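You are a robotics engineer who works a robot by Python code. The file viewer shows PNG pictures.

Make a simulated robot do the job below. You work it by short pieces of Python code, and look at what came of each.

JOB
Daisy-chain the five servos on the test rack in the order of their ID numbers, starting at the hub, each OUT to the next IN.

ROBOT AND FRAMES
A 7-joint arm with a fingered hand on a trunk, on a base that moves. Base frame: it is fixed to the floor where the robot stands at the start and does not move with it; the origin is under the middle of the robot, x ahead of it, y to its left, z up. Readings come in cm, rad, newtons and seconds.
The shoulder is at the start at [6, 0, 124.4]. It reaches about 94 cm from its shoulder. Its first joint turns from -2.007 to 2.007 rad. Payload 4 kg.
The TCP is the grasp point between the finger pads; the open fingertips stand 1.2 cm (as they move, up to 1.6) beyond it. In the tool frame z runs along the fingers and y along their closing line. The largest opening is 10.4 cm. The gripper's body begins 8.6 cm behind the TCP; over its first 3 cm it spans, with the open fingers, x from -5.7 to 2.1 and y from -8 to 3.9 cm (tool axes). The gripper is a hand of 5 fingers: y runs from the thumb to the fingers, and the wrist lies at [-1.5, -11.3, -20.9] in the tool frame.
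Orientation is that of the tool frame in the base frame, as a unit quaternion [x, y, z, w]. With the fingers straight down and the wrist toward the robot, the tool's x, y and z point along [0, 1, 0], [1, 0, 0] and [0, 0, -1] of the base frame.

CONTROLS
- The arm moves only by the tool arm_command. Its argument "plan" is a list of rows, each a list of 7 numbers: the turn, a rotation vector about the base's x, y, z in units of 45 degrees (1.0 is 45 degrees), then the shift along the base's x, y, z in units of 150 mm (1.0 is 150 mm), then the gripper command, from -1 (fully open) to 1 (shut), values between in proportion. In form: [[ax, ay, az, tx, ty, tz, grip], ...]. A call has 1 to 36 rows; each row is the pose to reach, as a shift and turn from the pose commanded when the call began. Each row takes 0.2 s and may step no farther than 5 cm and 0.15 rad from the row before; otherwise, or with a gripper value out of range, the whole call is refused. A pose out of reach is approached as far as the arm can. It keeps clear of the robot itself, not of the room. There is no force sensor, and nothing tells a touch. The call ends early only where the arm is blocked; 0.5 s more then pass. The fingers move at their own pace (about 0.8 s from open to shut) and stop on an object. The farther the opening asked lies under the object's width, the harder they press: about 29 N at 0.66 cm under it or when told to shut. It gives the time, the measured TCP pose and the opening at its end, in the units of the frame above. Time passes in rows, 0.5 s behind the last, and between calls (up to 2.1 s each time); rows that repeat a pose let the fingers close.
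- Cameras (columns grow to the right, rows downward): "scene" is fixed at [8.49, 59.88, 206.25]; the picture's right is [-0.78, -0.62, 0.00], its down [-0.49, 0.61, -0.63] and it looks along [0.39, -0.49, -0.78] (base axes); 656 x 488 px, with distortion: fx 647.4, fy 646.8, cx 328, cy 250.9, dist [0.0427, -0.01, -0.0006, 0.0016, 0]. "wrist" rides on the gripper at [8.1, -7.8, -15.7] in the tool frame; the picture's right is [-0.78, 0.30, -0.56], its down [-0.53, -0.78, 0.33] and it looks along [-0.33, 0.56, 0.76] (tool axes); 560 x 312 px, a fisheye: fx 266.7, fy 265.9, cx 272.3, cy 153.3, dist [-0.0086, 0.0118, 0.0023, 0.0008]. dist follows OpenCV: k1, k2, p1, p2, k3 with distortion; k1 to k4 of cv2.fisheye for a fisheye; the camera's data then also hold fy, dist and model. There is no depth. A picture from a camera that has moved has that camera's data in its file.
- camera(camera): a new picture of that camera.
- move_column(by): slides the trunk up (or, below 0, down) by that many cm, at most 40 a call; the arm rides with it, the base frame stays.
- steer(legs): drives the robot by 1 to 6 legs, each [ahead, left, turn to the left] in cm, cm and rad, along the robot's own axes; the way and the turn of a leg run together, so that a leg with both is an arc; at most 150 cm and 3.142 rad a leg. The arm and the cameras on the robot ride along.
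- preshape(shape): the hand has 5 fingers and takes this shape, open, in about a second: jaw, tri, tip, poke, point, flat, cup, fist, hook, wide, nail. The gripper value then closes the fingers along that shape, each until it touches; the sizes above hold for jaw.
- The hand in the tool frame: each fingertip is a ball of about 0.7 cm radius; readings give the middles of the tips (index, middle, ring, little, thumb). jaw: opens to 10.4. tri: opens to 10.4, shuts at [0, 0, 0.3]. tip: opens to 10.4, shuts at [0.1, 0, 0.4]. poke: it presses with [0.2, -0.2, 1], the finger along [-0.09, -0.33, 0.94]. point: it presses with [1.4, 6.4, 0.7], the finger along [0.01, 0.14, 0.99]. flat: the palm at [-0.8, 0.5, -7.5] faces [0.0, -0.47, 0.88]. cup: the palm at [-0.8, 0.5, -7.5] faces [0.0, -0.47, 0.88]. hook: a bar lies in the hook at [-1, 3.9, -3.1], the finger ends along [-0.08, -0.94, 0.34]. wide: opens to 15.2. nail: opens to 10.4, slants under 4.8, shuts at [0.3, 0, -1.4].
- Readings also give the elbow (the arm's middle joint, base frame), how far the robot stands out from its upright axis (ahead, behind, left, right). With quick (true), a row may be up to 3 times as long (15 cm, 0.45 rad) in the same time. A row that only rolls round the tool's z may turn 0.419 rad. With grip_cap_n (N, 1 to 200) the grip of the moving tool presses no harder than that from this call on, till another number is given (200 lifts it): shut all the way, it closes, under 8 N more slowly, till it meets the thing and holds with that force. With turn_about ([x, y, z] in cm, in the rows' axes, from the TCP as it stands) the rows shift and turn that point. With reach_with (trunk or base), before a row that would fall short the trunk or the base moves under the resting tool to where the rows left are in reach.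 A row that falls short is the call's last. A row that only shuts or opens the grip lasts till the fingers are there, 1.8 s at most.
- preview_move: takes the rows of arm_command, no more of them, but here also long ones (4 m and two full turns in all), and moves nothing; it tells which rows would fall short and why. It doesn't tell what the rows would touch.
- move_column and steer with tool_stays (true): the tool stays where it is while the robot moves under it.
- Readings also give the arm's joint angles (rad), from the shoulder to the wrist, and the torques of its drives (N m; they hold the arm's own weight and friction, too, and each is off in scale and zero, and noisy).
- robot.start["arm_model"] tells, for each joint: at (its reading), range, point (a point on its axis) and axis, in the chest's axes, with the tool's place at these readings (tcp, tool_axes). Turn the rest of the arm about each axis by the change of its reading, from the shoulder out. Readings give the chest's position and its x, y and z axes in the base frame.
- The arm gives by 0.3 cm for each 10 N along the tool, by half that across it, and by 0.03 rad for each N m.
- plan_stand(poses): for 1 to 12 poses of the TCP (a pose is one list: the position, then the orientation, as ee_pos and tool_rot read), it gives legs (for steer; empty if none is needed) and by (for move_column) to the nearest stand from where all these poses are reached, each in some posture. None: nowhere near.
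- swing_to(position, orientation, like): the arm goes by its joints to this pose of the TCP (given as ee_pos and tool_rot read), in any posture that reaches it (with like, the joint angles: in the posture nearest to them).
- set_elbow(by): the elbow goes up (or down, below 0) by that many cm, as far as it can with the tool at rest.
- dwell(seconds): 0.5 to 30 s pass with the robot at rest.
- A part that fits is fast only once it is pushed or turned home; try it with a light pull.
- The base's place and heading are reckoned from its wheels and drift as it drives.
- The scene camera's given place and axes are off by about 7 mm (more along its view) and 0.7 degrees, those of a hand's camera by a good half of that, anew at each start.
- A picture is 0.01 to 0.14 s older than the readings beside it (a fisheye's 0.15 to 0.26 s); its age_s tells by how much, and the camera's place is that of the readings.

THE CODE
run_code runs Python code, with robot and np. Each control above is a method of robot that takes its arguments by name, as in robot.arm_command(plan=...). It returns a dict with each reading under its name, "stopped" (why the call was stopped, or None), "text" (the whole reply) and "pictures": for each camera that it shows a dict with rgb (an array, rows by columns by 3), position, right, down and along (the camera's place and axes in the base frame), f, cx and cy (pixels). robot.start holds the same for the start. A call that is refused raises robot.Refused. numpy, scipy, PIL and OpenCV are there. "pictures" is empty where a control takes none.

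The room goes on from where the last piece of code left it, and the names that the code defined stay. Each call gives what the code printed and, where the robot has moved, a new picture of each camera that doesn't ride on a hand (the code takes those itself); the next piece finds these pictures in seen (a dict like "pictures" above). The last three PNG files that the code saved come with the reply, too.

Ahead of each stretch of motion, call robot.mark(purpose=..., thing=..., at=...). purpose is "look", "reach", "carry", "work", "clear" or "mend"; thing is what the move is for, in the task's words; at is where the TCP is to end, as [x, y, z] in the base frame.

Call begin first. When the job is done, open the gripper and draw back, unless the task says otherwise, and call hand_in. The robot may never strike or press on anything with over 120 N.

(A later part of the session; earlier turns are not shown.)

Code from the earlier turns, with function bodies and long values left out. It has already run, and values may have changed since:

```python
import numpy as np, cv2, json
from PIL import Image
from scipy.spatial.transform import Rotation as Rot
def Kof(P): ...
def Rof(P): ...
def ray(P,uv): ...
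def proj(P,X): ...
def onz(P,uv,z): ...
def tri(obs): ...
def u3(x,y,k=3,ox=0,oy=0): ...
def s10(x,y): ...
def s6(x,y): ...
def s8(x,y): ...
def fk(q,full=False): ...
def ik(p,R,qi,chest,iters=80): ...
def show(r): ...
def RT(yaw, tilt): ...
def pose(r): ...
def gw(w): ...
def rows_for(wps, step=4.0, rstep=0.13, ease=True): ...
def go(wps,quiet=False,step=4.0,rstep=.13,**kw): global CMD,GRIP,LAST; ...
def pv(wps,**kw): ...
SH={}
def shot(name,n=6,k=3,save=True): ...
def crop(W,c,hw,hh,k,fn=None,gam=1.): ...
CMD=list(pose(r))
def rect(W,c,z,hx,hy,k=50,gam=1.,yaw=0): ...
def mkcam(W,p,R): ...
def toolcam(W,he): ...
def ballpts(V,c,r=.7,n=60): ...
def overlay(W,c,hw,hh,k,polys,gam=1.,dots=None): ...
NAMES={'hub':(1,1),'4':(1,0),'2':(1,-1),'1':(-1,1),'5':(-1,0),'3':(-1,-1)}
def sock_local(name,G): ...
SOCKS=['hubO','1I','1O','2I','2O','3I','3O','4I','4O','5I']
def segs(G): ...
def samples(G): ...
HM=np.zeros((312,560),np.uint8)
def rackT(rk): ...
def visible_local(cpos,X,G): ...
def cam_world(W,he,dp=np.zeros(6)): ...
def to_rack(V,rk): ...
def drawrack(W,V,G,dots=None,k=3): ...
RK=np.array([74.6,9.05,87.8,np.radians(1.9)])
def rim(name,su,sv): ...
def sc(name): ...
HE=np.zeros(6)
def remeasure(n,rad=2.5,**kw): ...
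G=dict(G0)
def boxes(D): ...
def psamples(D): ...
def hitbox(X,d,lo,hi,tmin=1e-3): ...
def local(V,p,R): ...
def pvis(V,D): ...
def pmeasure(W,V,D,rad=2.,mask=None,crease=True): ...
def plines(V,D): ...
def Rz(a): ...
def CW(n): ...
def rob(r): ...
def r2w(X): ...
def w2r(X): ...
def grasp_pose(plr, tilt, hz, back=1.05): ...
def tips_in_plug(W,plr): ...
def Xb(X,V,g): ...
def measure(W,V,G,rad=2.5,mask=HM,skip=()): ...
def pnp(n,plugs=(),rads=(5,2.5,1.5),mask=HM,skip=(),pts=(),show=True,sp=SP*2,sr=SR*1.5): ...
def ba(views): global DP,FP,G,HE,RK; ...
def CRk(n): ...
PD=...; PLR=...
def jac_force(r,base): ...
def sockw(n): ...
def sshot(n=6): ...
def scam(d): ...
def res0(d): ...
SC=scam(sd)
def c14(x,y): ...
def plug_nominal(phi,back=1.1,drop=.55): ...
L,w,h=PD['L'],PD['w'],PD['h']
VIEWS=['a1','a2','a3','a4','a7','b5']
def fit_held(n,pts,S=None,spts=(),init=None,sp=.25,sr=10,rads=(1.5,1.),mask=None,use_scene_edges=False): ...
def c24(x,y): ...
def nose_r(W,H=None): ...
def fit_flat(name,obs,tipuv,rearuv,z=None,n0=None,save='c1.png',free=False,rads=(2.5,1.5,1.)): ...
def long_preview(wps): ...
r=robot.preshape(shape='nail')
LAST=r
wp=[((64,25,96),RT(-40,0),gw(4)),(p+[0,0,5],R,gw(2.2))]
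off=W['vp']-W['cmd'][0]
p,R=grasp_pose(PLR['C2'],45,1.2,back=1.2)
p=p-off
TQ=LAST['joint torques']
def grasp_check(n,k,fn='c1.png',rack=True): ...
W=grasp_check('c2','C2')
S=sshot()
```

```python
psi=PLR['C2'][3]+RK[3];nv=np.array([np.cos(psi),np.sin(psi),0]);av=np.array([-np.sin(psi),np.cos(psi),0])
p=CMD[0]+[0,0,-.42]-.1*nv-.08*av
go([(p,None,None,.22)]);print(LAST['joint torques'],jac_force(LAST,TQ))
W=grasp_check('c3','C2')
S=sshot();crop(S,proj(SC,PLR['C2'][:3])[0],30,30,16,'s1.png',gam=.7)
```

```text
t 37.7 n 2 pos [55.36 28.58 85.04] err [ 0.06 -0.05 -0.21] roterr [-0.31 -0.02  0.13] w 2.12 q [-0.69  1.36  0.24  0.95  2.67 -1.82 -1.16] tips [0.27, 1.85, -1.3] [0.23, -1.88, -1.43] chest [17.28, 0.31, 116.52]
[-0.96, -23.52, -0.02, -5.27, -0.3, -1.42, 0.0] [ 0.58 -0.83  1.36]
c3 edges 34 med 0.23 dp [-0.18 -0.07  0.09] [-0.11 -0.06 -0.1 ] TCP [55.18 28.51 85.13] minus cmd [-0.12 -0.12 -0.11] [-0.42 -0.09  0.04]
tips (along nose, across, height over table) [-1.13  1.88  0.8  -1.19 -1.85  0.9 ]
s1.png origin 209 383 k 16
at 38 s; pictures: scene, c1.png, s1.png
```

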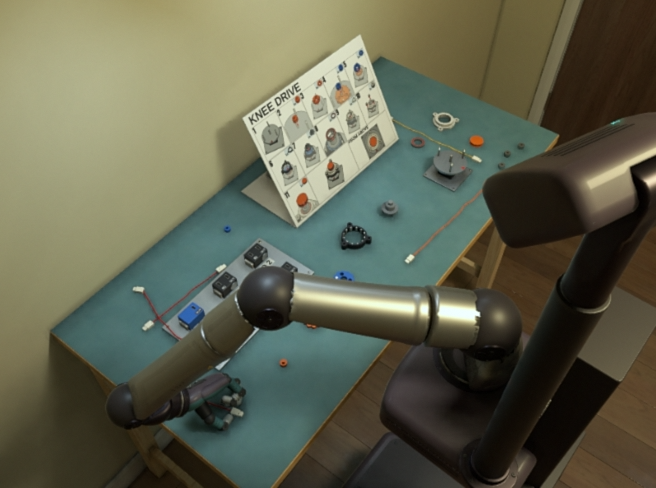

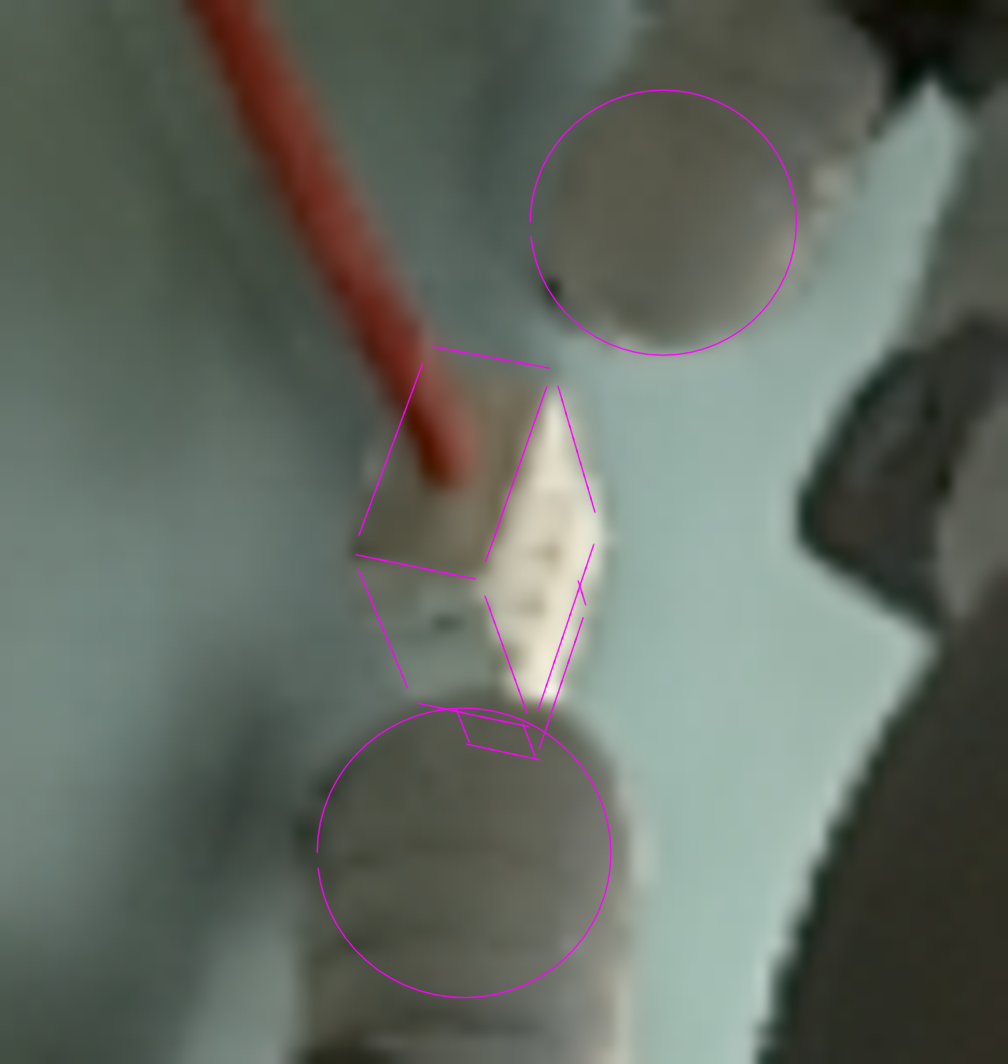

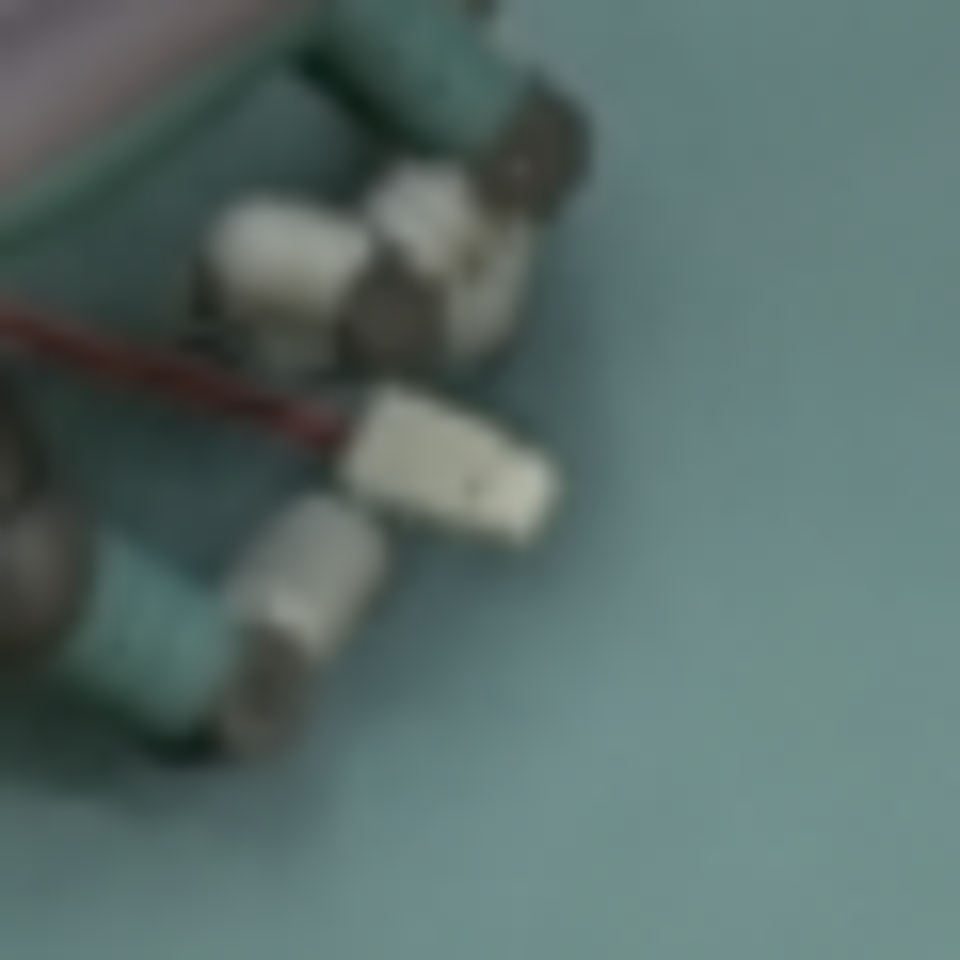

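```python
W=SH['c3'];t=w2r(W['vp']+W['tips']@W['vR'].T);print((proj(SC,t)-[209,383]+.5)*16)
p=CMD[0]+[0,0,-.22]+.1*nv
go([(p,None,None),(None,None,None),(None,None,1.)],grip_cap_n=6);print(LAST['joint torques'],jac_force(LAST,TQ))
W=shot('c4',n=6,save=False);crop(W,(268,198),36,38,14,'c1.png',gam=.6)
S=sshot();crop(S,proj(SC,PLR['C2'][:3])[0],30,30,16,'s1.png',gam=.7)
```

```text
[[476.82 308.02]
 [248.72 307.8 ]
 [259.97 290.71]
 [258.48 259.05]
 [334.76 567.08]]
t 38.8 n 3 pos [55.37 28.55 85.1 ] err [ 0.17 -0.05  0.07] roterr [-0.52 -0.21 -0.15] w 0.93 q [-0.69  1.36  0.24  0.95  2.67 -1.82 -1.16] tips [0.28, 1.06, -1.32] [0.19, -1.33, -1.41] chest [17.25, 0.25, 116.53]
[-1.23, -21.5, 0.15, -5.07, 0.34, 0.35, 0.01] [ 0.04 -2.59  7.69]
c1.png origin 232 160 k 14
s1.png origin 209 383 k 16
at 39 s; pictures: scene, c1.png, s1.png
```

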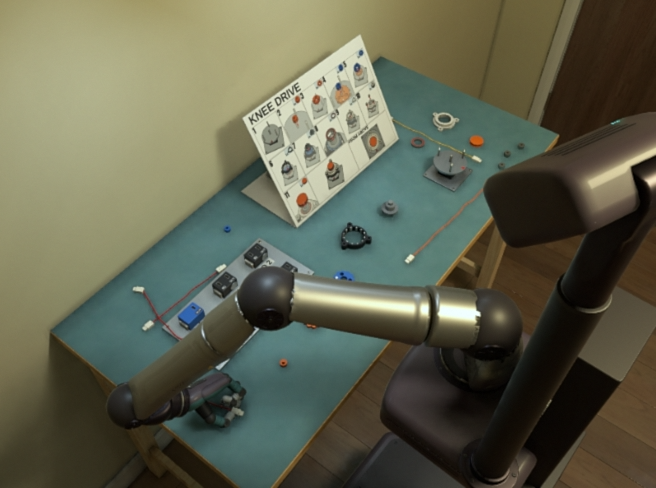

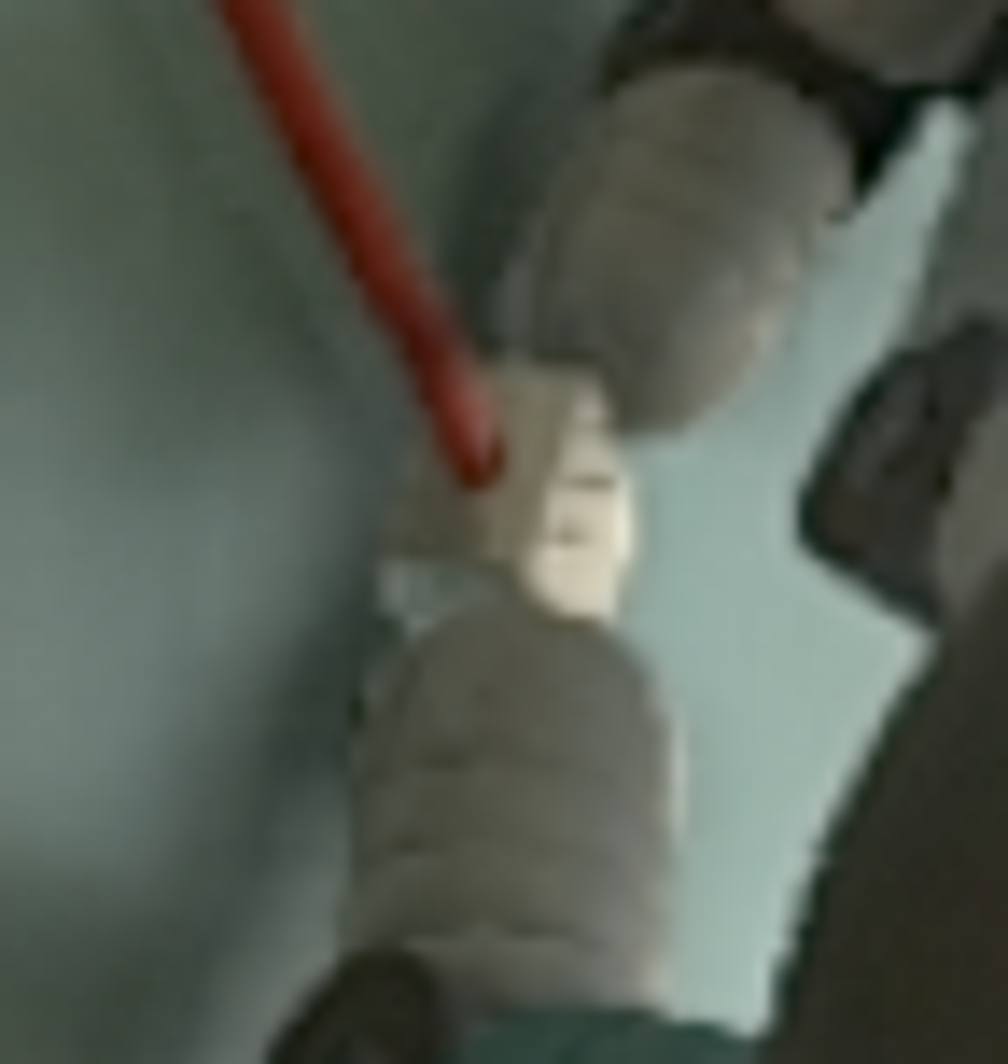

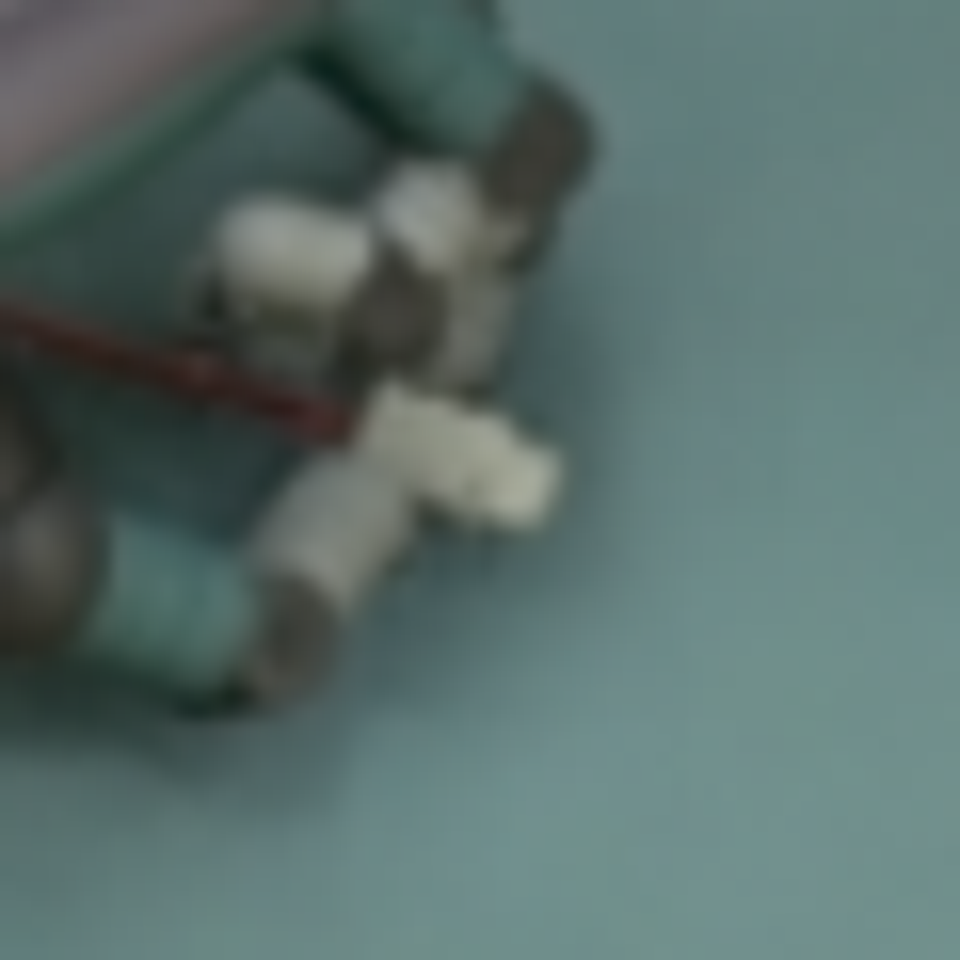

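```python
p=CMD[0]+[0,0,3.2]
robot.mark(purpose='carry',thing='plug of the red lead to ID 1 IN',at=p.tolist())
go([(p,None,None,.8)])
W=shot('c5',n=6,save=False);crop(W,(268,198),36,38,14,'c1.png',gam=.7)
S=sshot();crop(S,proj(SC,PLR['C2'][:3]+[0,0,3])[0],30,30,16,'s1.png',gam=.7)
```

```text
t 40.2 n 4 pos [55.12 28.61 87.89] err [-0.08  0.01 -0.34] roterr [-0.39 -0.08 -0.09] w 0.73 q [-0.68  1.29  0.26  1.    2.67 -1.85 -1.16] tips [0.3, 0.98, -1.36] [0.33, -1.31, -1.56] chest [17.28, 0.3, 116.52]
c1.png origin 232 160 k 14
s1.png origin 208 376 k 16
at 40 s; pictures: scene, c1.png, s1.png
```

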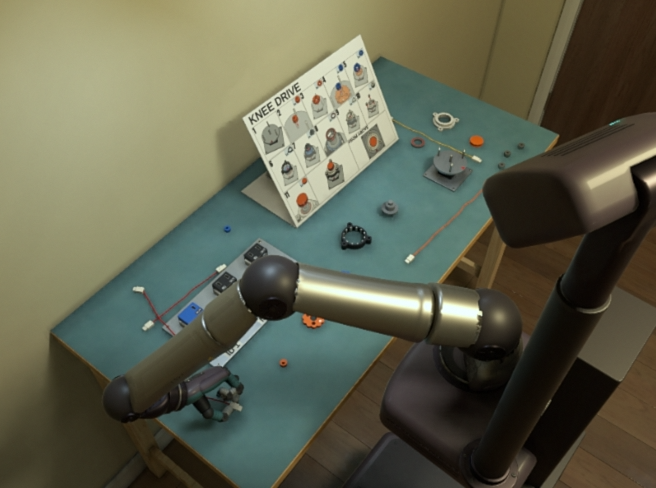

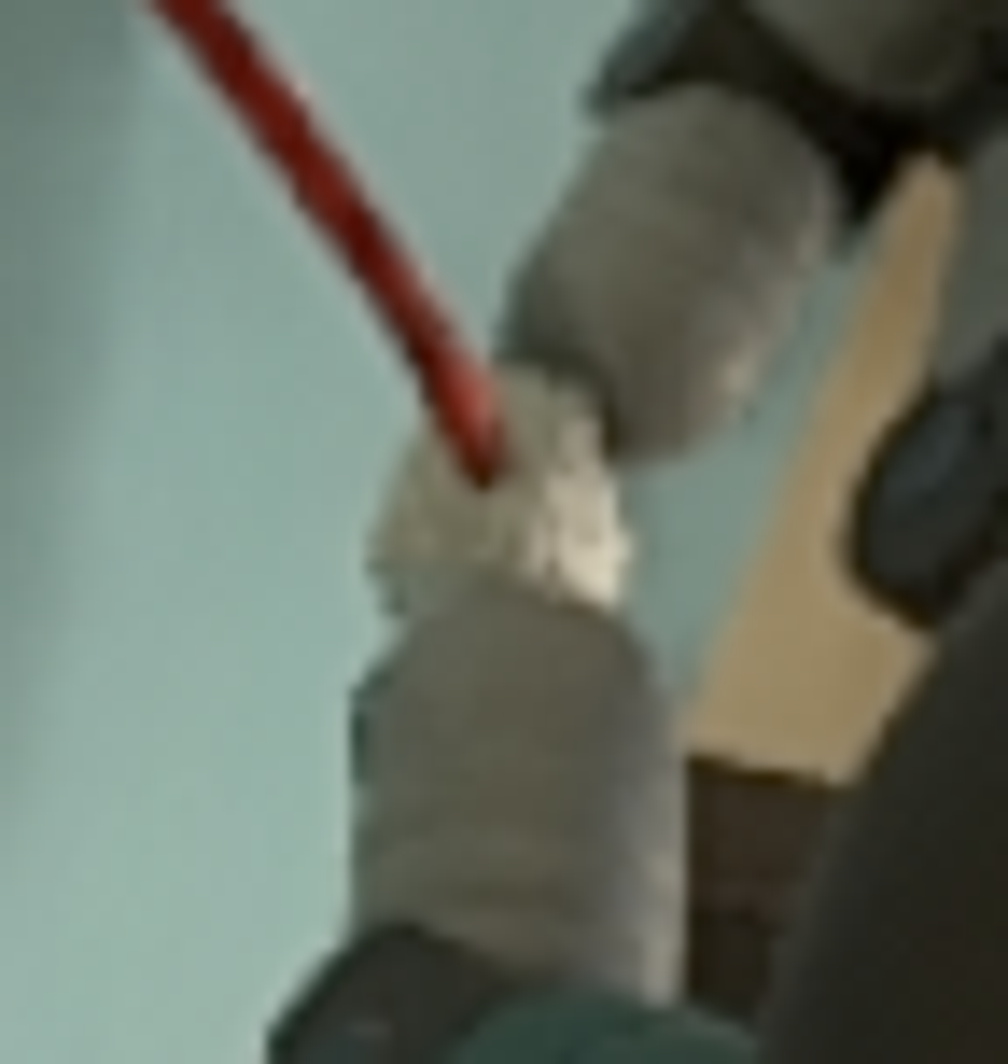

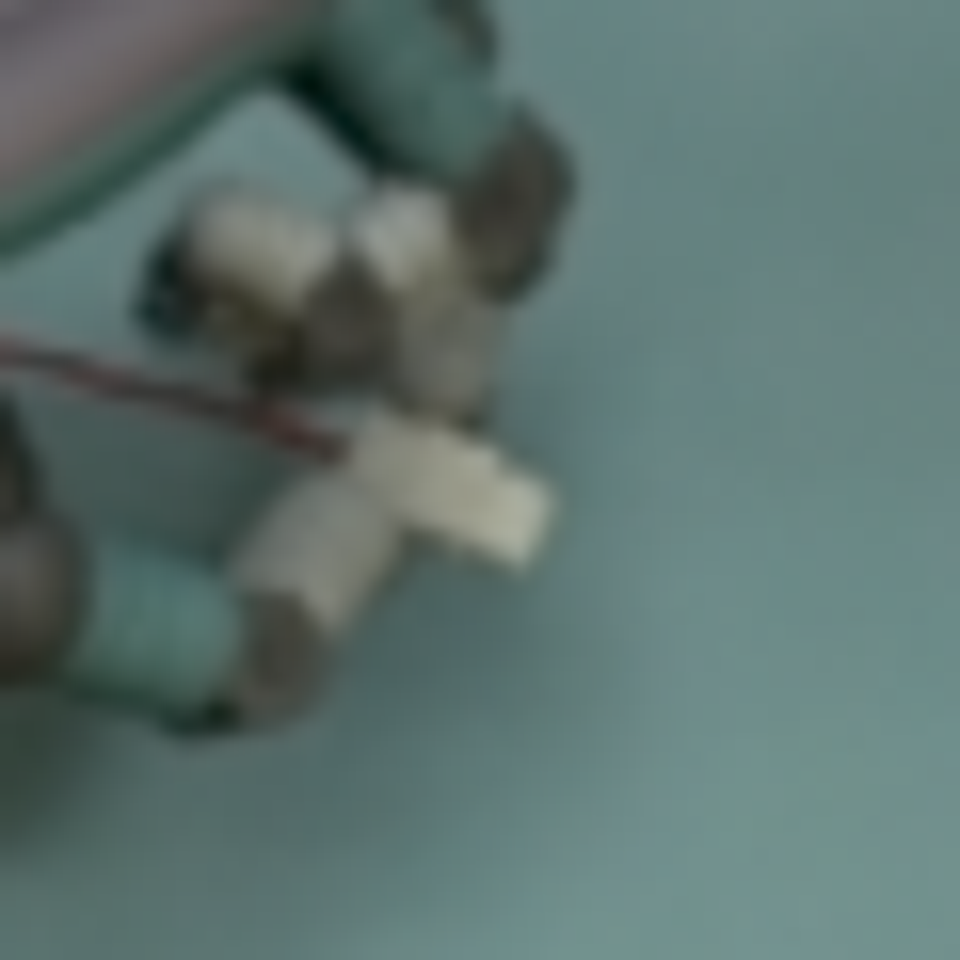

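```python
RY=np.degrees(RK[3])
def ins_pose(sock,held,h,R=None):
    # TCP pose that puts the nose tip h over the socket, plug upright and square to the rack
    p,Rp=held;Rr,_=rackT(RK)
    if R is None:
        best=None
        for sg in(1,-1):
            Rw=Rr@np.c_[[0,0,-1.],[sg,0,0],np.cross([0,0,-1.],[sg,0,0])];Rc=Rw@Rp.T
            if best is None or Rc[0,1]>best[0,1]: best=Rc
        R=best
    return sockw(sock)+[0,0,h]-R@(p+Rp[:,0]*PD['nl']),R
H0=plug_nominal(45,1.05,.33)
p,R=ins_pose('1I',H0,1.4);print(p,R)
wp=[((58.5,27,91.5),RT(-55,25),None),((64,23.5,93),RT(-28,-10),None),(p+[-.5,0,1.2],RT(-3,-40),None),(p,R,None,1.)]
pv(wp,rstep=.12)
robot.mark(purpose='carry',thing='plug of the red lead to ID 1 IN',at=p.tolist())
go(wp,rstep=.12,grip_cap_n=8)
W=shot('c6',n=6);crop(W,(268,198),24,24,20,'c1.png',gam=1.3)
S=sshot();crop(S,proj(SC,sock_local('1I',G)+[0,0,2])[0],30,30,16,'s1.png',gam=.7)
```

```text
[69.48 21.09 90.73] [[-0.03  1.   -0.03]
 [ 0.71  0.04  0.71]
 [ 0.71  0.   -0.71]]
19 every row is in reach
fingertips at the last pose, as now bent (base frame): [[70.4, 20.5, 91.7], [69.3, 16.7, 93.8], [69.0, 15.0, 93.1], [69.0, 13.8, 92.8], [68.2, 20.2, 91.9]]
t 44.6 n 19 pos [69.36 21.11 90.5 ] err [-0.12  0.02 -0.23] roterr [-0.22  0.35 -0.3 ] w 0.6 q [ 0.45  1.07  0.68  2.   -0.53 -0.44  0.52] tips [0.34, 0.87, -1.39] [0.16, -1.31, -1.27] chest [17.21, 0.06, 116.58]
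c1.png origin 244 174 k 20
s1.png origin 184 303 k 16
at 45 s; pictures: scene, w_c6.png, c1.png, s1.png
```

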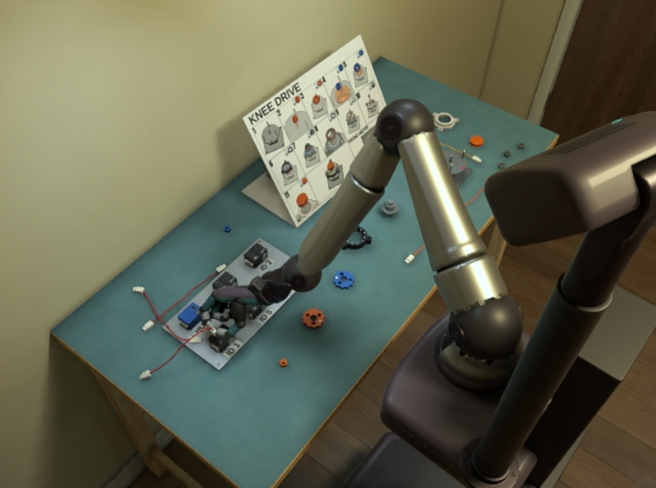

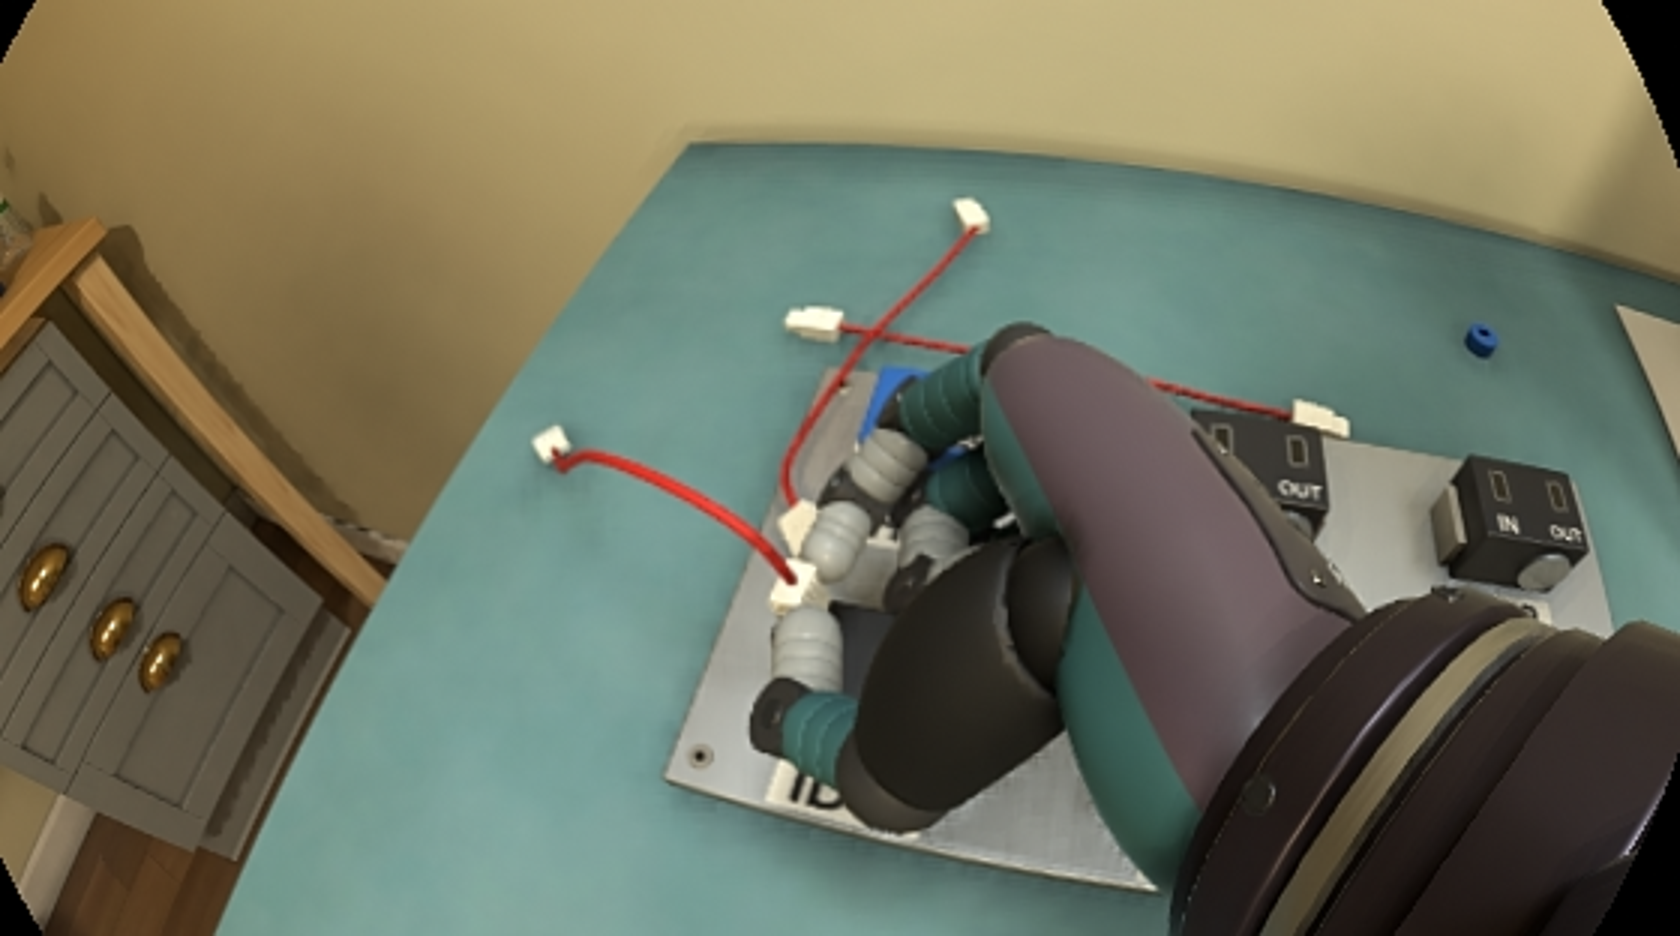

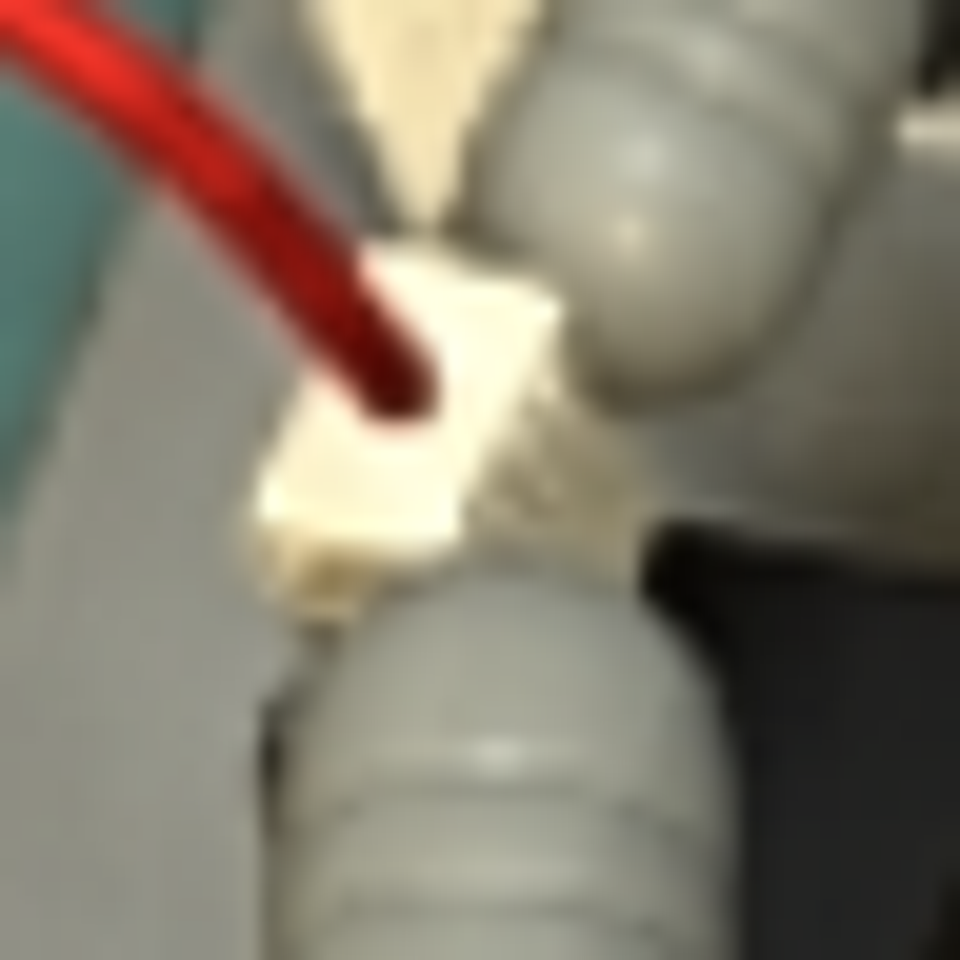

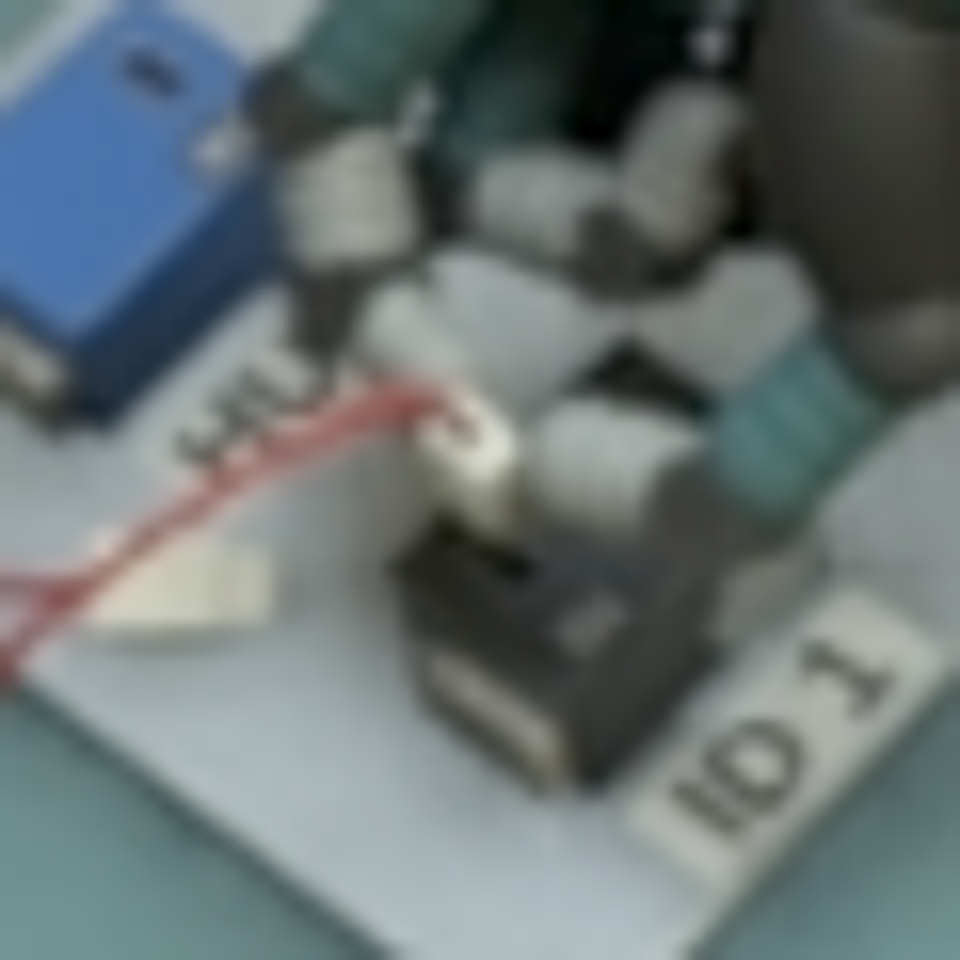

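```python
HM3=np.zeros((312,560),np.uint8)
cv2.fillPoly(HM3,[np.array([(340,100),(295,118),(262,165),(245,195),(242,250),(280,282),(310,285),(355,255),(385,312),(560,312),(560,200),(480,188),(400,130)])],1)
pnp('c6',mask=HM3,skip=['1I','1O'])
def c20(x,y): return u3(x,y,20,244,174)
mk=np.zeros((312,560),np.uint8);cv2.circle(mk,(269,214),12,1,-1);cv2.circle(mk,(277,185),10,1,-1)
pts=[((-L,w,h),c20(556,300),.6),((-L,-w,h),c20(452,545),.6),((-L,-w,-h),c20(258,515),.6),((-L,w,-h),c20(372,245),.9),((-L,0,0),c20(410,400),.6),((0,w,h),c20(650,475),.8)]
SC6=S
H=fit_held('c6',pts,S,[((-L,0,0),u3(470,438,16,184,303),.3)],H0,mask=mk)
print(sock_local('1I',G))
```

```text
c6 edges 97 med 0.1 dp [ 0.09 -0.01  0.02] [ 0.02 -0.03  0.07] TCP [69.45 21.1  90.52] minus cmd [-0.03  0.01 -0.21] [-0.2   0.32 -0.23]
shift [ 0.16 -0.08 -0.04] rot(roll,pitch,yaw) [ 1.54 -4.15  0.46] sd [0.05 0.06 0.08] [1.81 1.48 1.49]
in rack: shoulder [-4.61 11.85  1.76] nose tip [-4.61 11.79  1.03] axis [ 0.   -0.08 -1.  ] width dir [ 1.   -0.03  0.  ]
[-4.5 11.8  0. ]
at 45 s; pictures: d.png, c1.png
```

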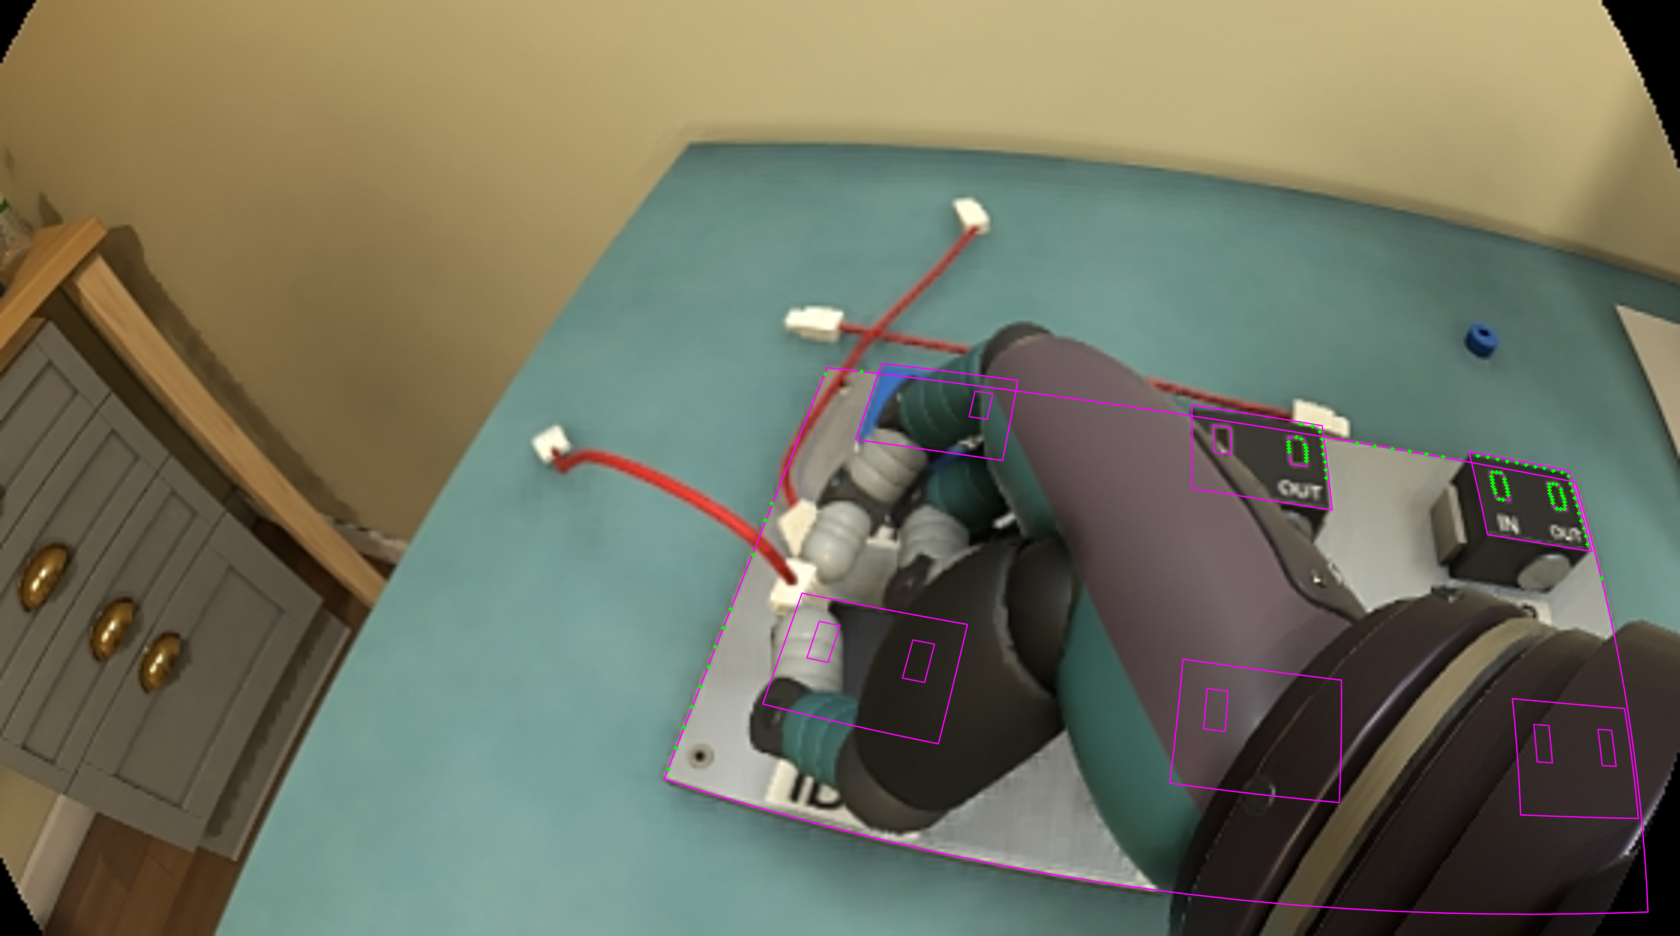

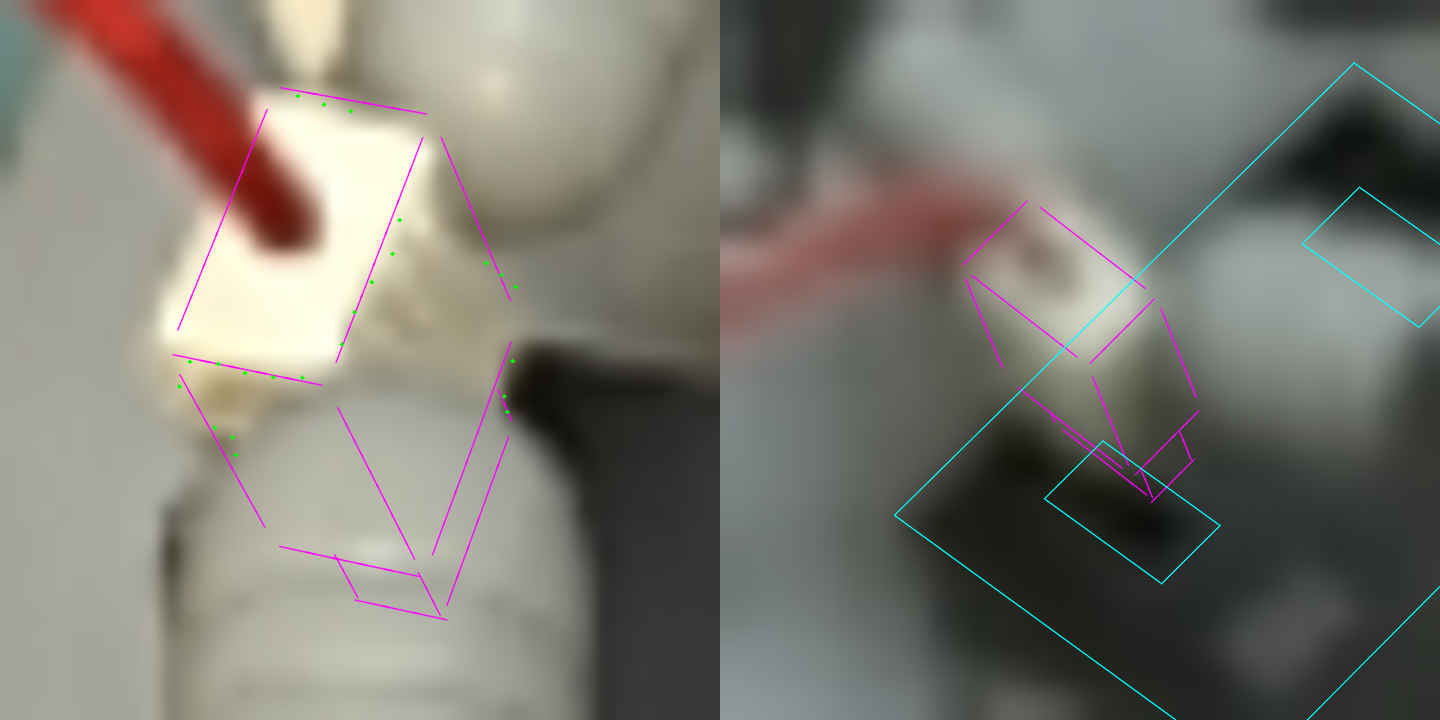

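```python
def align(n,sock,h,frac=1.,extra=(0,0),held=None):
    W=SH[n];held=W['held'] if held is None else held;tip,Rp=nose_r(W,held);Rr,_=rackT(RK)
    sg=np.sign(Rp[0,1]);Rd=np.c_[[0,0,-1.],[sg,0,0],np.cross([0,0,-1.],[sg,0,0])]
    rv=Rr@Rot.from_matrix(Rd@Rp.T).as_rotvec()*frac;dR=Rot.from_rotvec(rv).as_matrix()
    nose_t=held[0]+held[1][:,0]*PD['nl'];tipw=W['vp']+W['vR']@nose_t
    goal=r2w(sock_local(sock,G)+[extra[0],extra[1],h])
    pnew=goal-dR@W['vR']@nose_t
    print('turn',np.degrees(rv),'nose shift',goal-tipw)
    return W['cmd'][0]+(pnew-W['vp']),dR@W['cmd'][1]
p,R=align('c6','1I',.15,.7)
robot.mark(purpose='work',thing='plug into ID 1 IN',at=(p-[0,0,.9]).tolist())
go([(p,R,None,.4)]);TQ=LAST['joint torques'];print(TQ)
W=shot('c7',n=6,save=False);S=sshot()
pnp('c7',mask=HM3,skip=['1I','1O'],show=False,rads=(3,1.5))
print(nose_r(W,H)[0])
H2=fit_held('c7',pts,S,[],H,sp=.08,sr=3,mask=mk)
```

```text
turn [3.04 0.2  1.23] nose shift [ 0.11  0.01 -0.88]
t 46.0 n 3 pos [69.49 20.91 89.74] err [-0.09 -0.15 -0.14] roterr [ 0.04  0.34 -0.33] w 0.61 q [ 0.53  1.16  0.72  1.97 -0.64 -0.42  0.55] tips [0.34, 0.87, -1.39] [0.16, -1.31, -1.27] chest [17.21, 0.04, 116.58]
[-0.28, -17.14, 3.21, -1.87, -0.41, -1.34, -0.06]
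c7 edges 116 med 0.11 dp [ 0.03  0.15 -0.05] [ 0.06 -0.02 -0.01] TCP [69.52 21.06 89.69] minus cmd [-0.06  0.   -0.19] [ 0.1   0.32 -0.34]
[-4.54 11.8   0.17]
shift [ 0.02  0.   -0.02] rot(roll,pitch,yaw) [0.07 0.22 0.03] sd [0.04 0.04 0.06] [1.53 1.17 1.17]
in rack: shoulder [-4.53 11.83  0.88] nose tip [-4.53 11.82  0.15] axis [ 0.   -0.01 -1.  ] width dir [ 1.   -0.01  0.  ]
at 46 s; pictures: scene, c1.png
```

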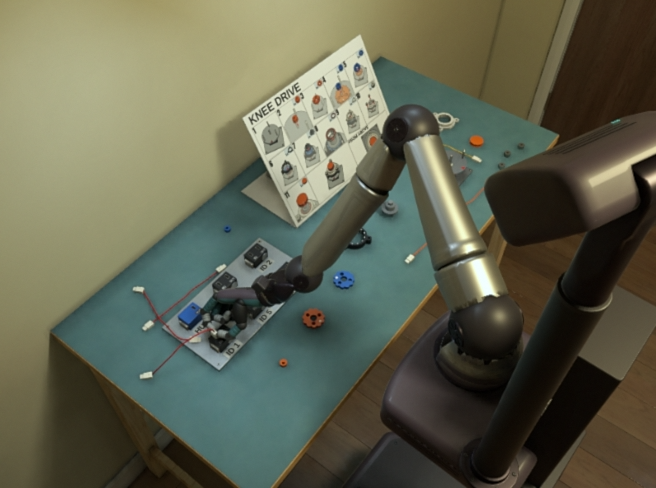

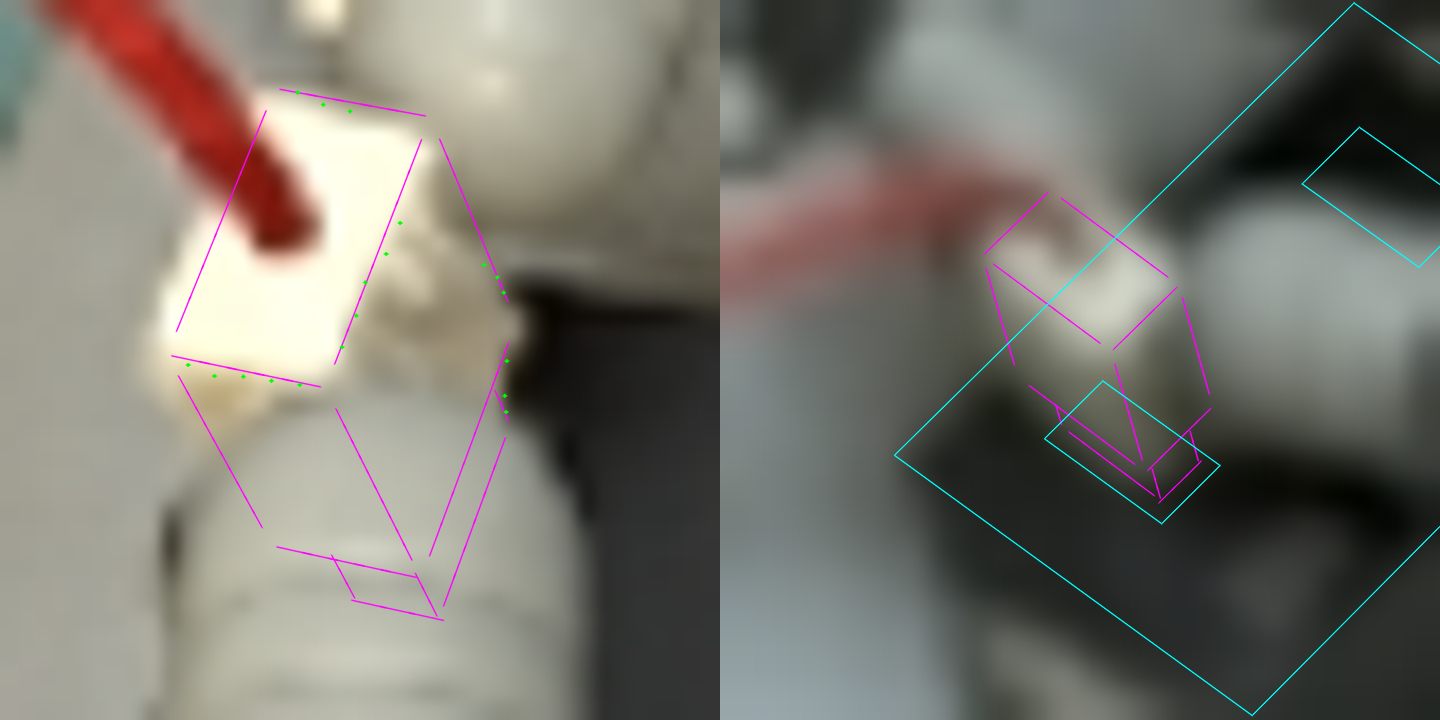

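```python
def push(n,dz,dxy=(0,0),step=.15,skip=(),held=None,**kw):
    go([(CMD[0]+[dxy[0],dxy[1],-dz],None,None,step)],**kw);print('F',jac_force(LAST,TQ))
    W=shot(n,n=6,save=False);S=sshot(4)
    pnp(n,mask=HM3,skip=skip,show=False,rads=(3,1.5))
    print('nose if unmoved in hand',nose_r(W,held)[0])
    return W,S
W,S=push('c8',.4,(0,-.03),skip=['1I','1O'],held=H2)
H3=fit_held('c8',[],S,[],H2,sp=.12,sr=5,mask=mk,rads=(2.5,1.5,1))
```

```text
t 46.9 n 3 pos [69.72 21.02 89.44] err [ 0.14 -0.01 -0.04] roterr [ 0.04  0.34 -0.33] w 0.61 q [ 0.53  1.18  0.72  1.97 -0.65 -0.43  0.54] tips [0.34, 0.87, -1.39] [0.16, -1.31, -1.27] chest [17.2, 0.03, 116.58]
F [-0.75 -0.63  1.82]
c8 edges 121 med 0.11 dp [-0.15 -0.   -0.01] [ 0.06 -0.02 -0.02] TCP [69.57 21.02 89.43] minus cmd [-0.01 -0.01 -0.05] [ 0.1   0.32 -0.35]
nose if unmoved in hand [-4.48 11.77 -0.11]
shift [-0.01  0.01  0.01] rot(roll,pitch,yaw) [-0.36 -0.    1.  ] sd [0.06 0.06 0.1 ] [3.51 1.81 1.76]
in rack: shoulder [-4.47 11.78  0.63] nose tip [-4.46 11.77 -0.1 ] axis [ 0.02 -0.01 -1.  ] width dir [ 1.   -0.01  0.02]
at 47 s; pictures: scene, c1.png
```

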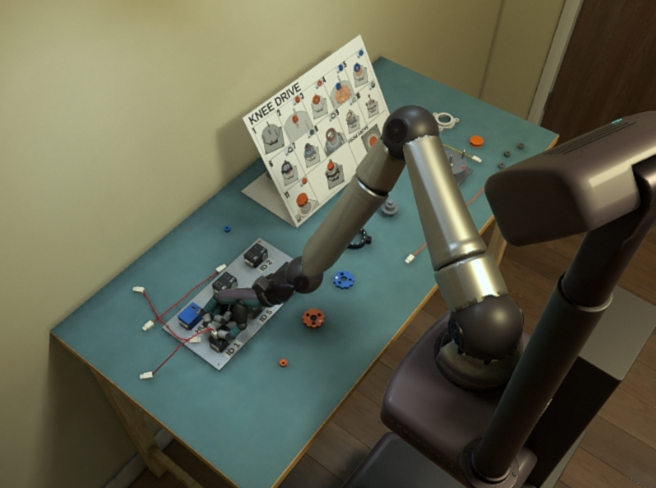

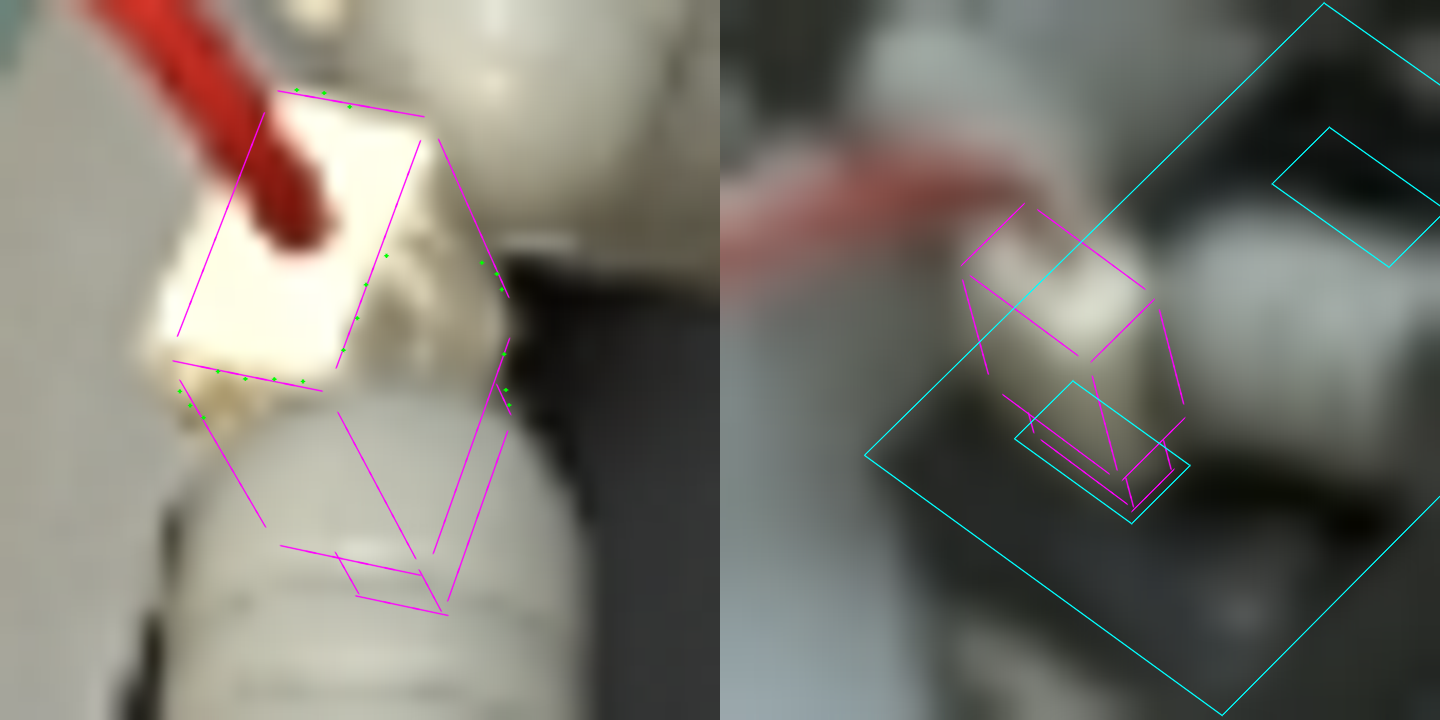

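```python
W,S=push('c9',.3,skip=['1I','1O'],held=H2)
H3=fit_held('c9',[],S,[],H2,sp=.12,sr=5,mask=mk,rads=(2.5,1.5,1))
```

```text
t 47.8 n 2 pos [69.73 20.97 89.07] err [ 0.15 -0.06 -0.11] roterr [ 0.01  0.16 -0.33] w 0.69 q [ 0.52  1.18  0.72  1.96 -0.65 -0.43  0.54] tips [0.43, 0.91, -1.41] [0.32, -1.33, -1.45] chest [17.18, 0.02, 116.58]
F [ 0.32 -1.44  3.78]
c9 edges 129 med 0.1 dp [-0.12  0.04  0.08] [ 0.16  0.04 -0.01] TCP [69.61 21.01 89.15] minus cmd [ 0.03 -0.02 -0.03] [ 0.17  0.2  -0.33]
nose if unmoved in hand [-4.44 11.76 -0.39]
shift [-0.05  0.03 -0.04] rot(roll,pitch,yaw) [ 2.14 -3.   -1.15] sd [0.07 0.07 0.1 ] [3.5  2.24 2.21]
in rack: shoulder [-4.41 11.8   0.39] nose tip [-4.43 11.76 -0.34] axis [-0.02 -0.06 -1.  ] width dir [ 1.   -0.05 -0.01]
at 48 s; pictures: scene, c1.png
```

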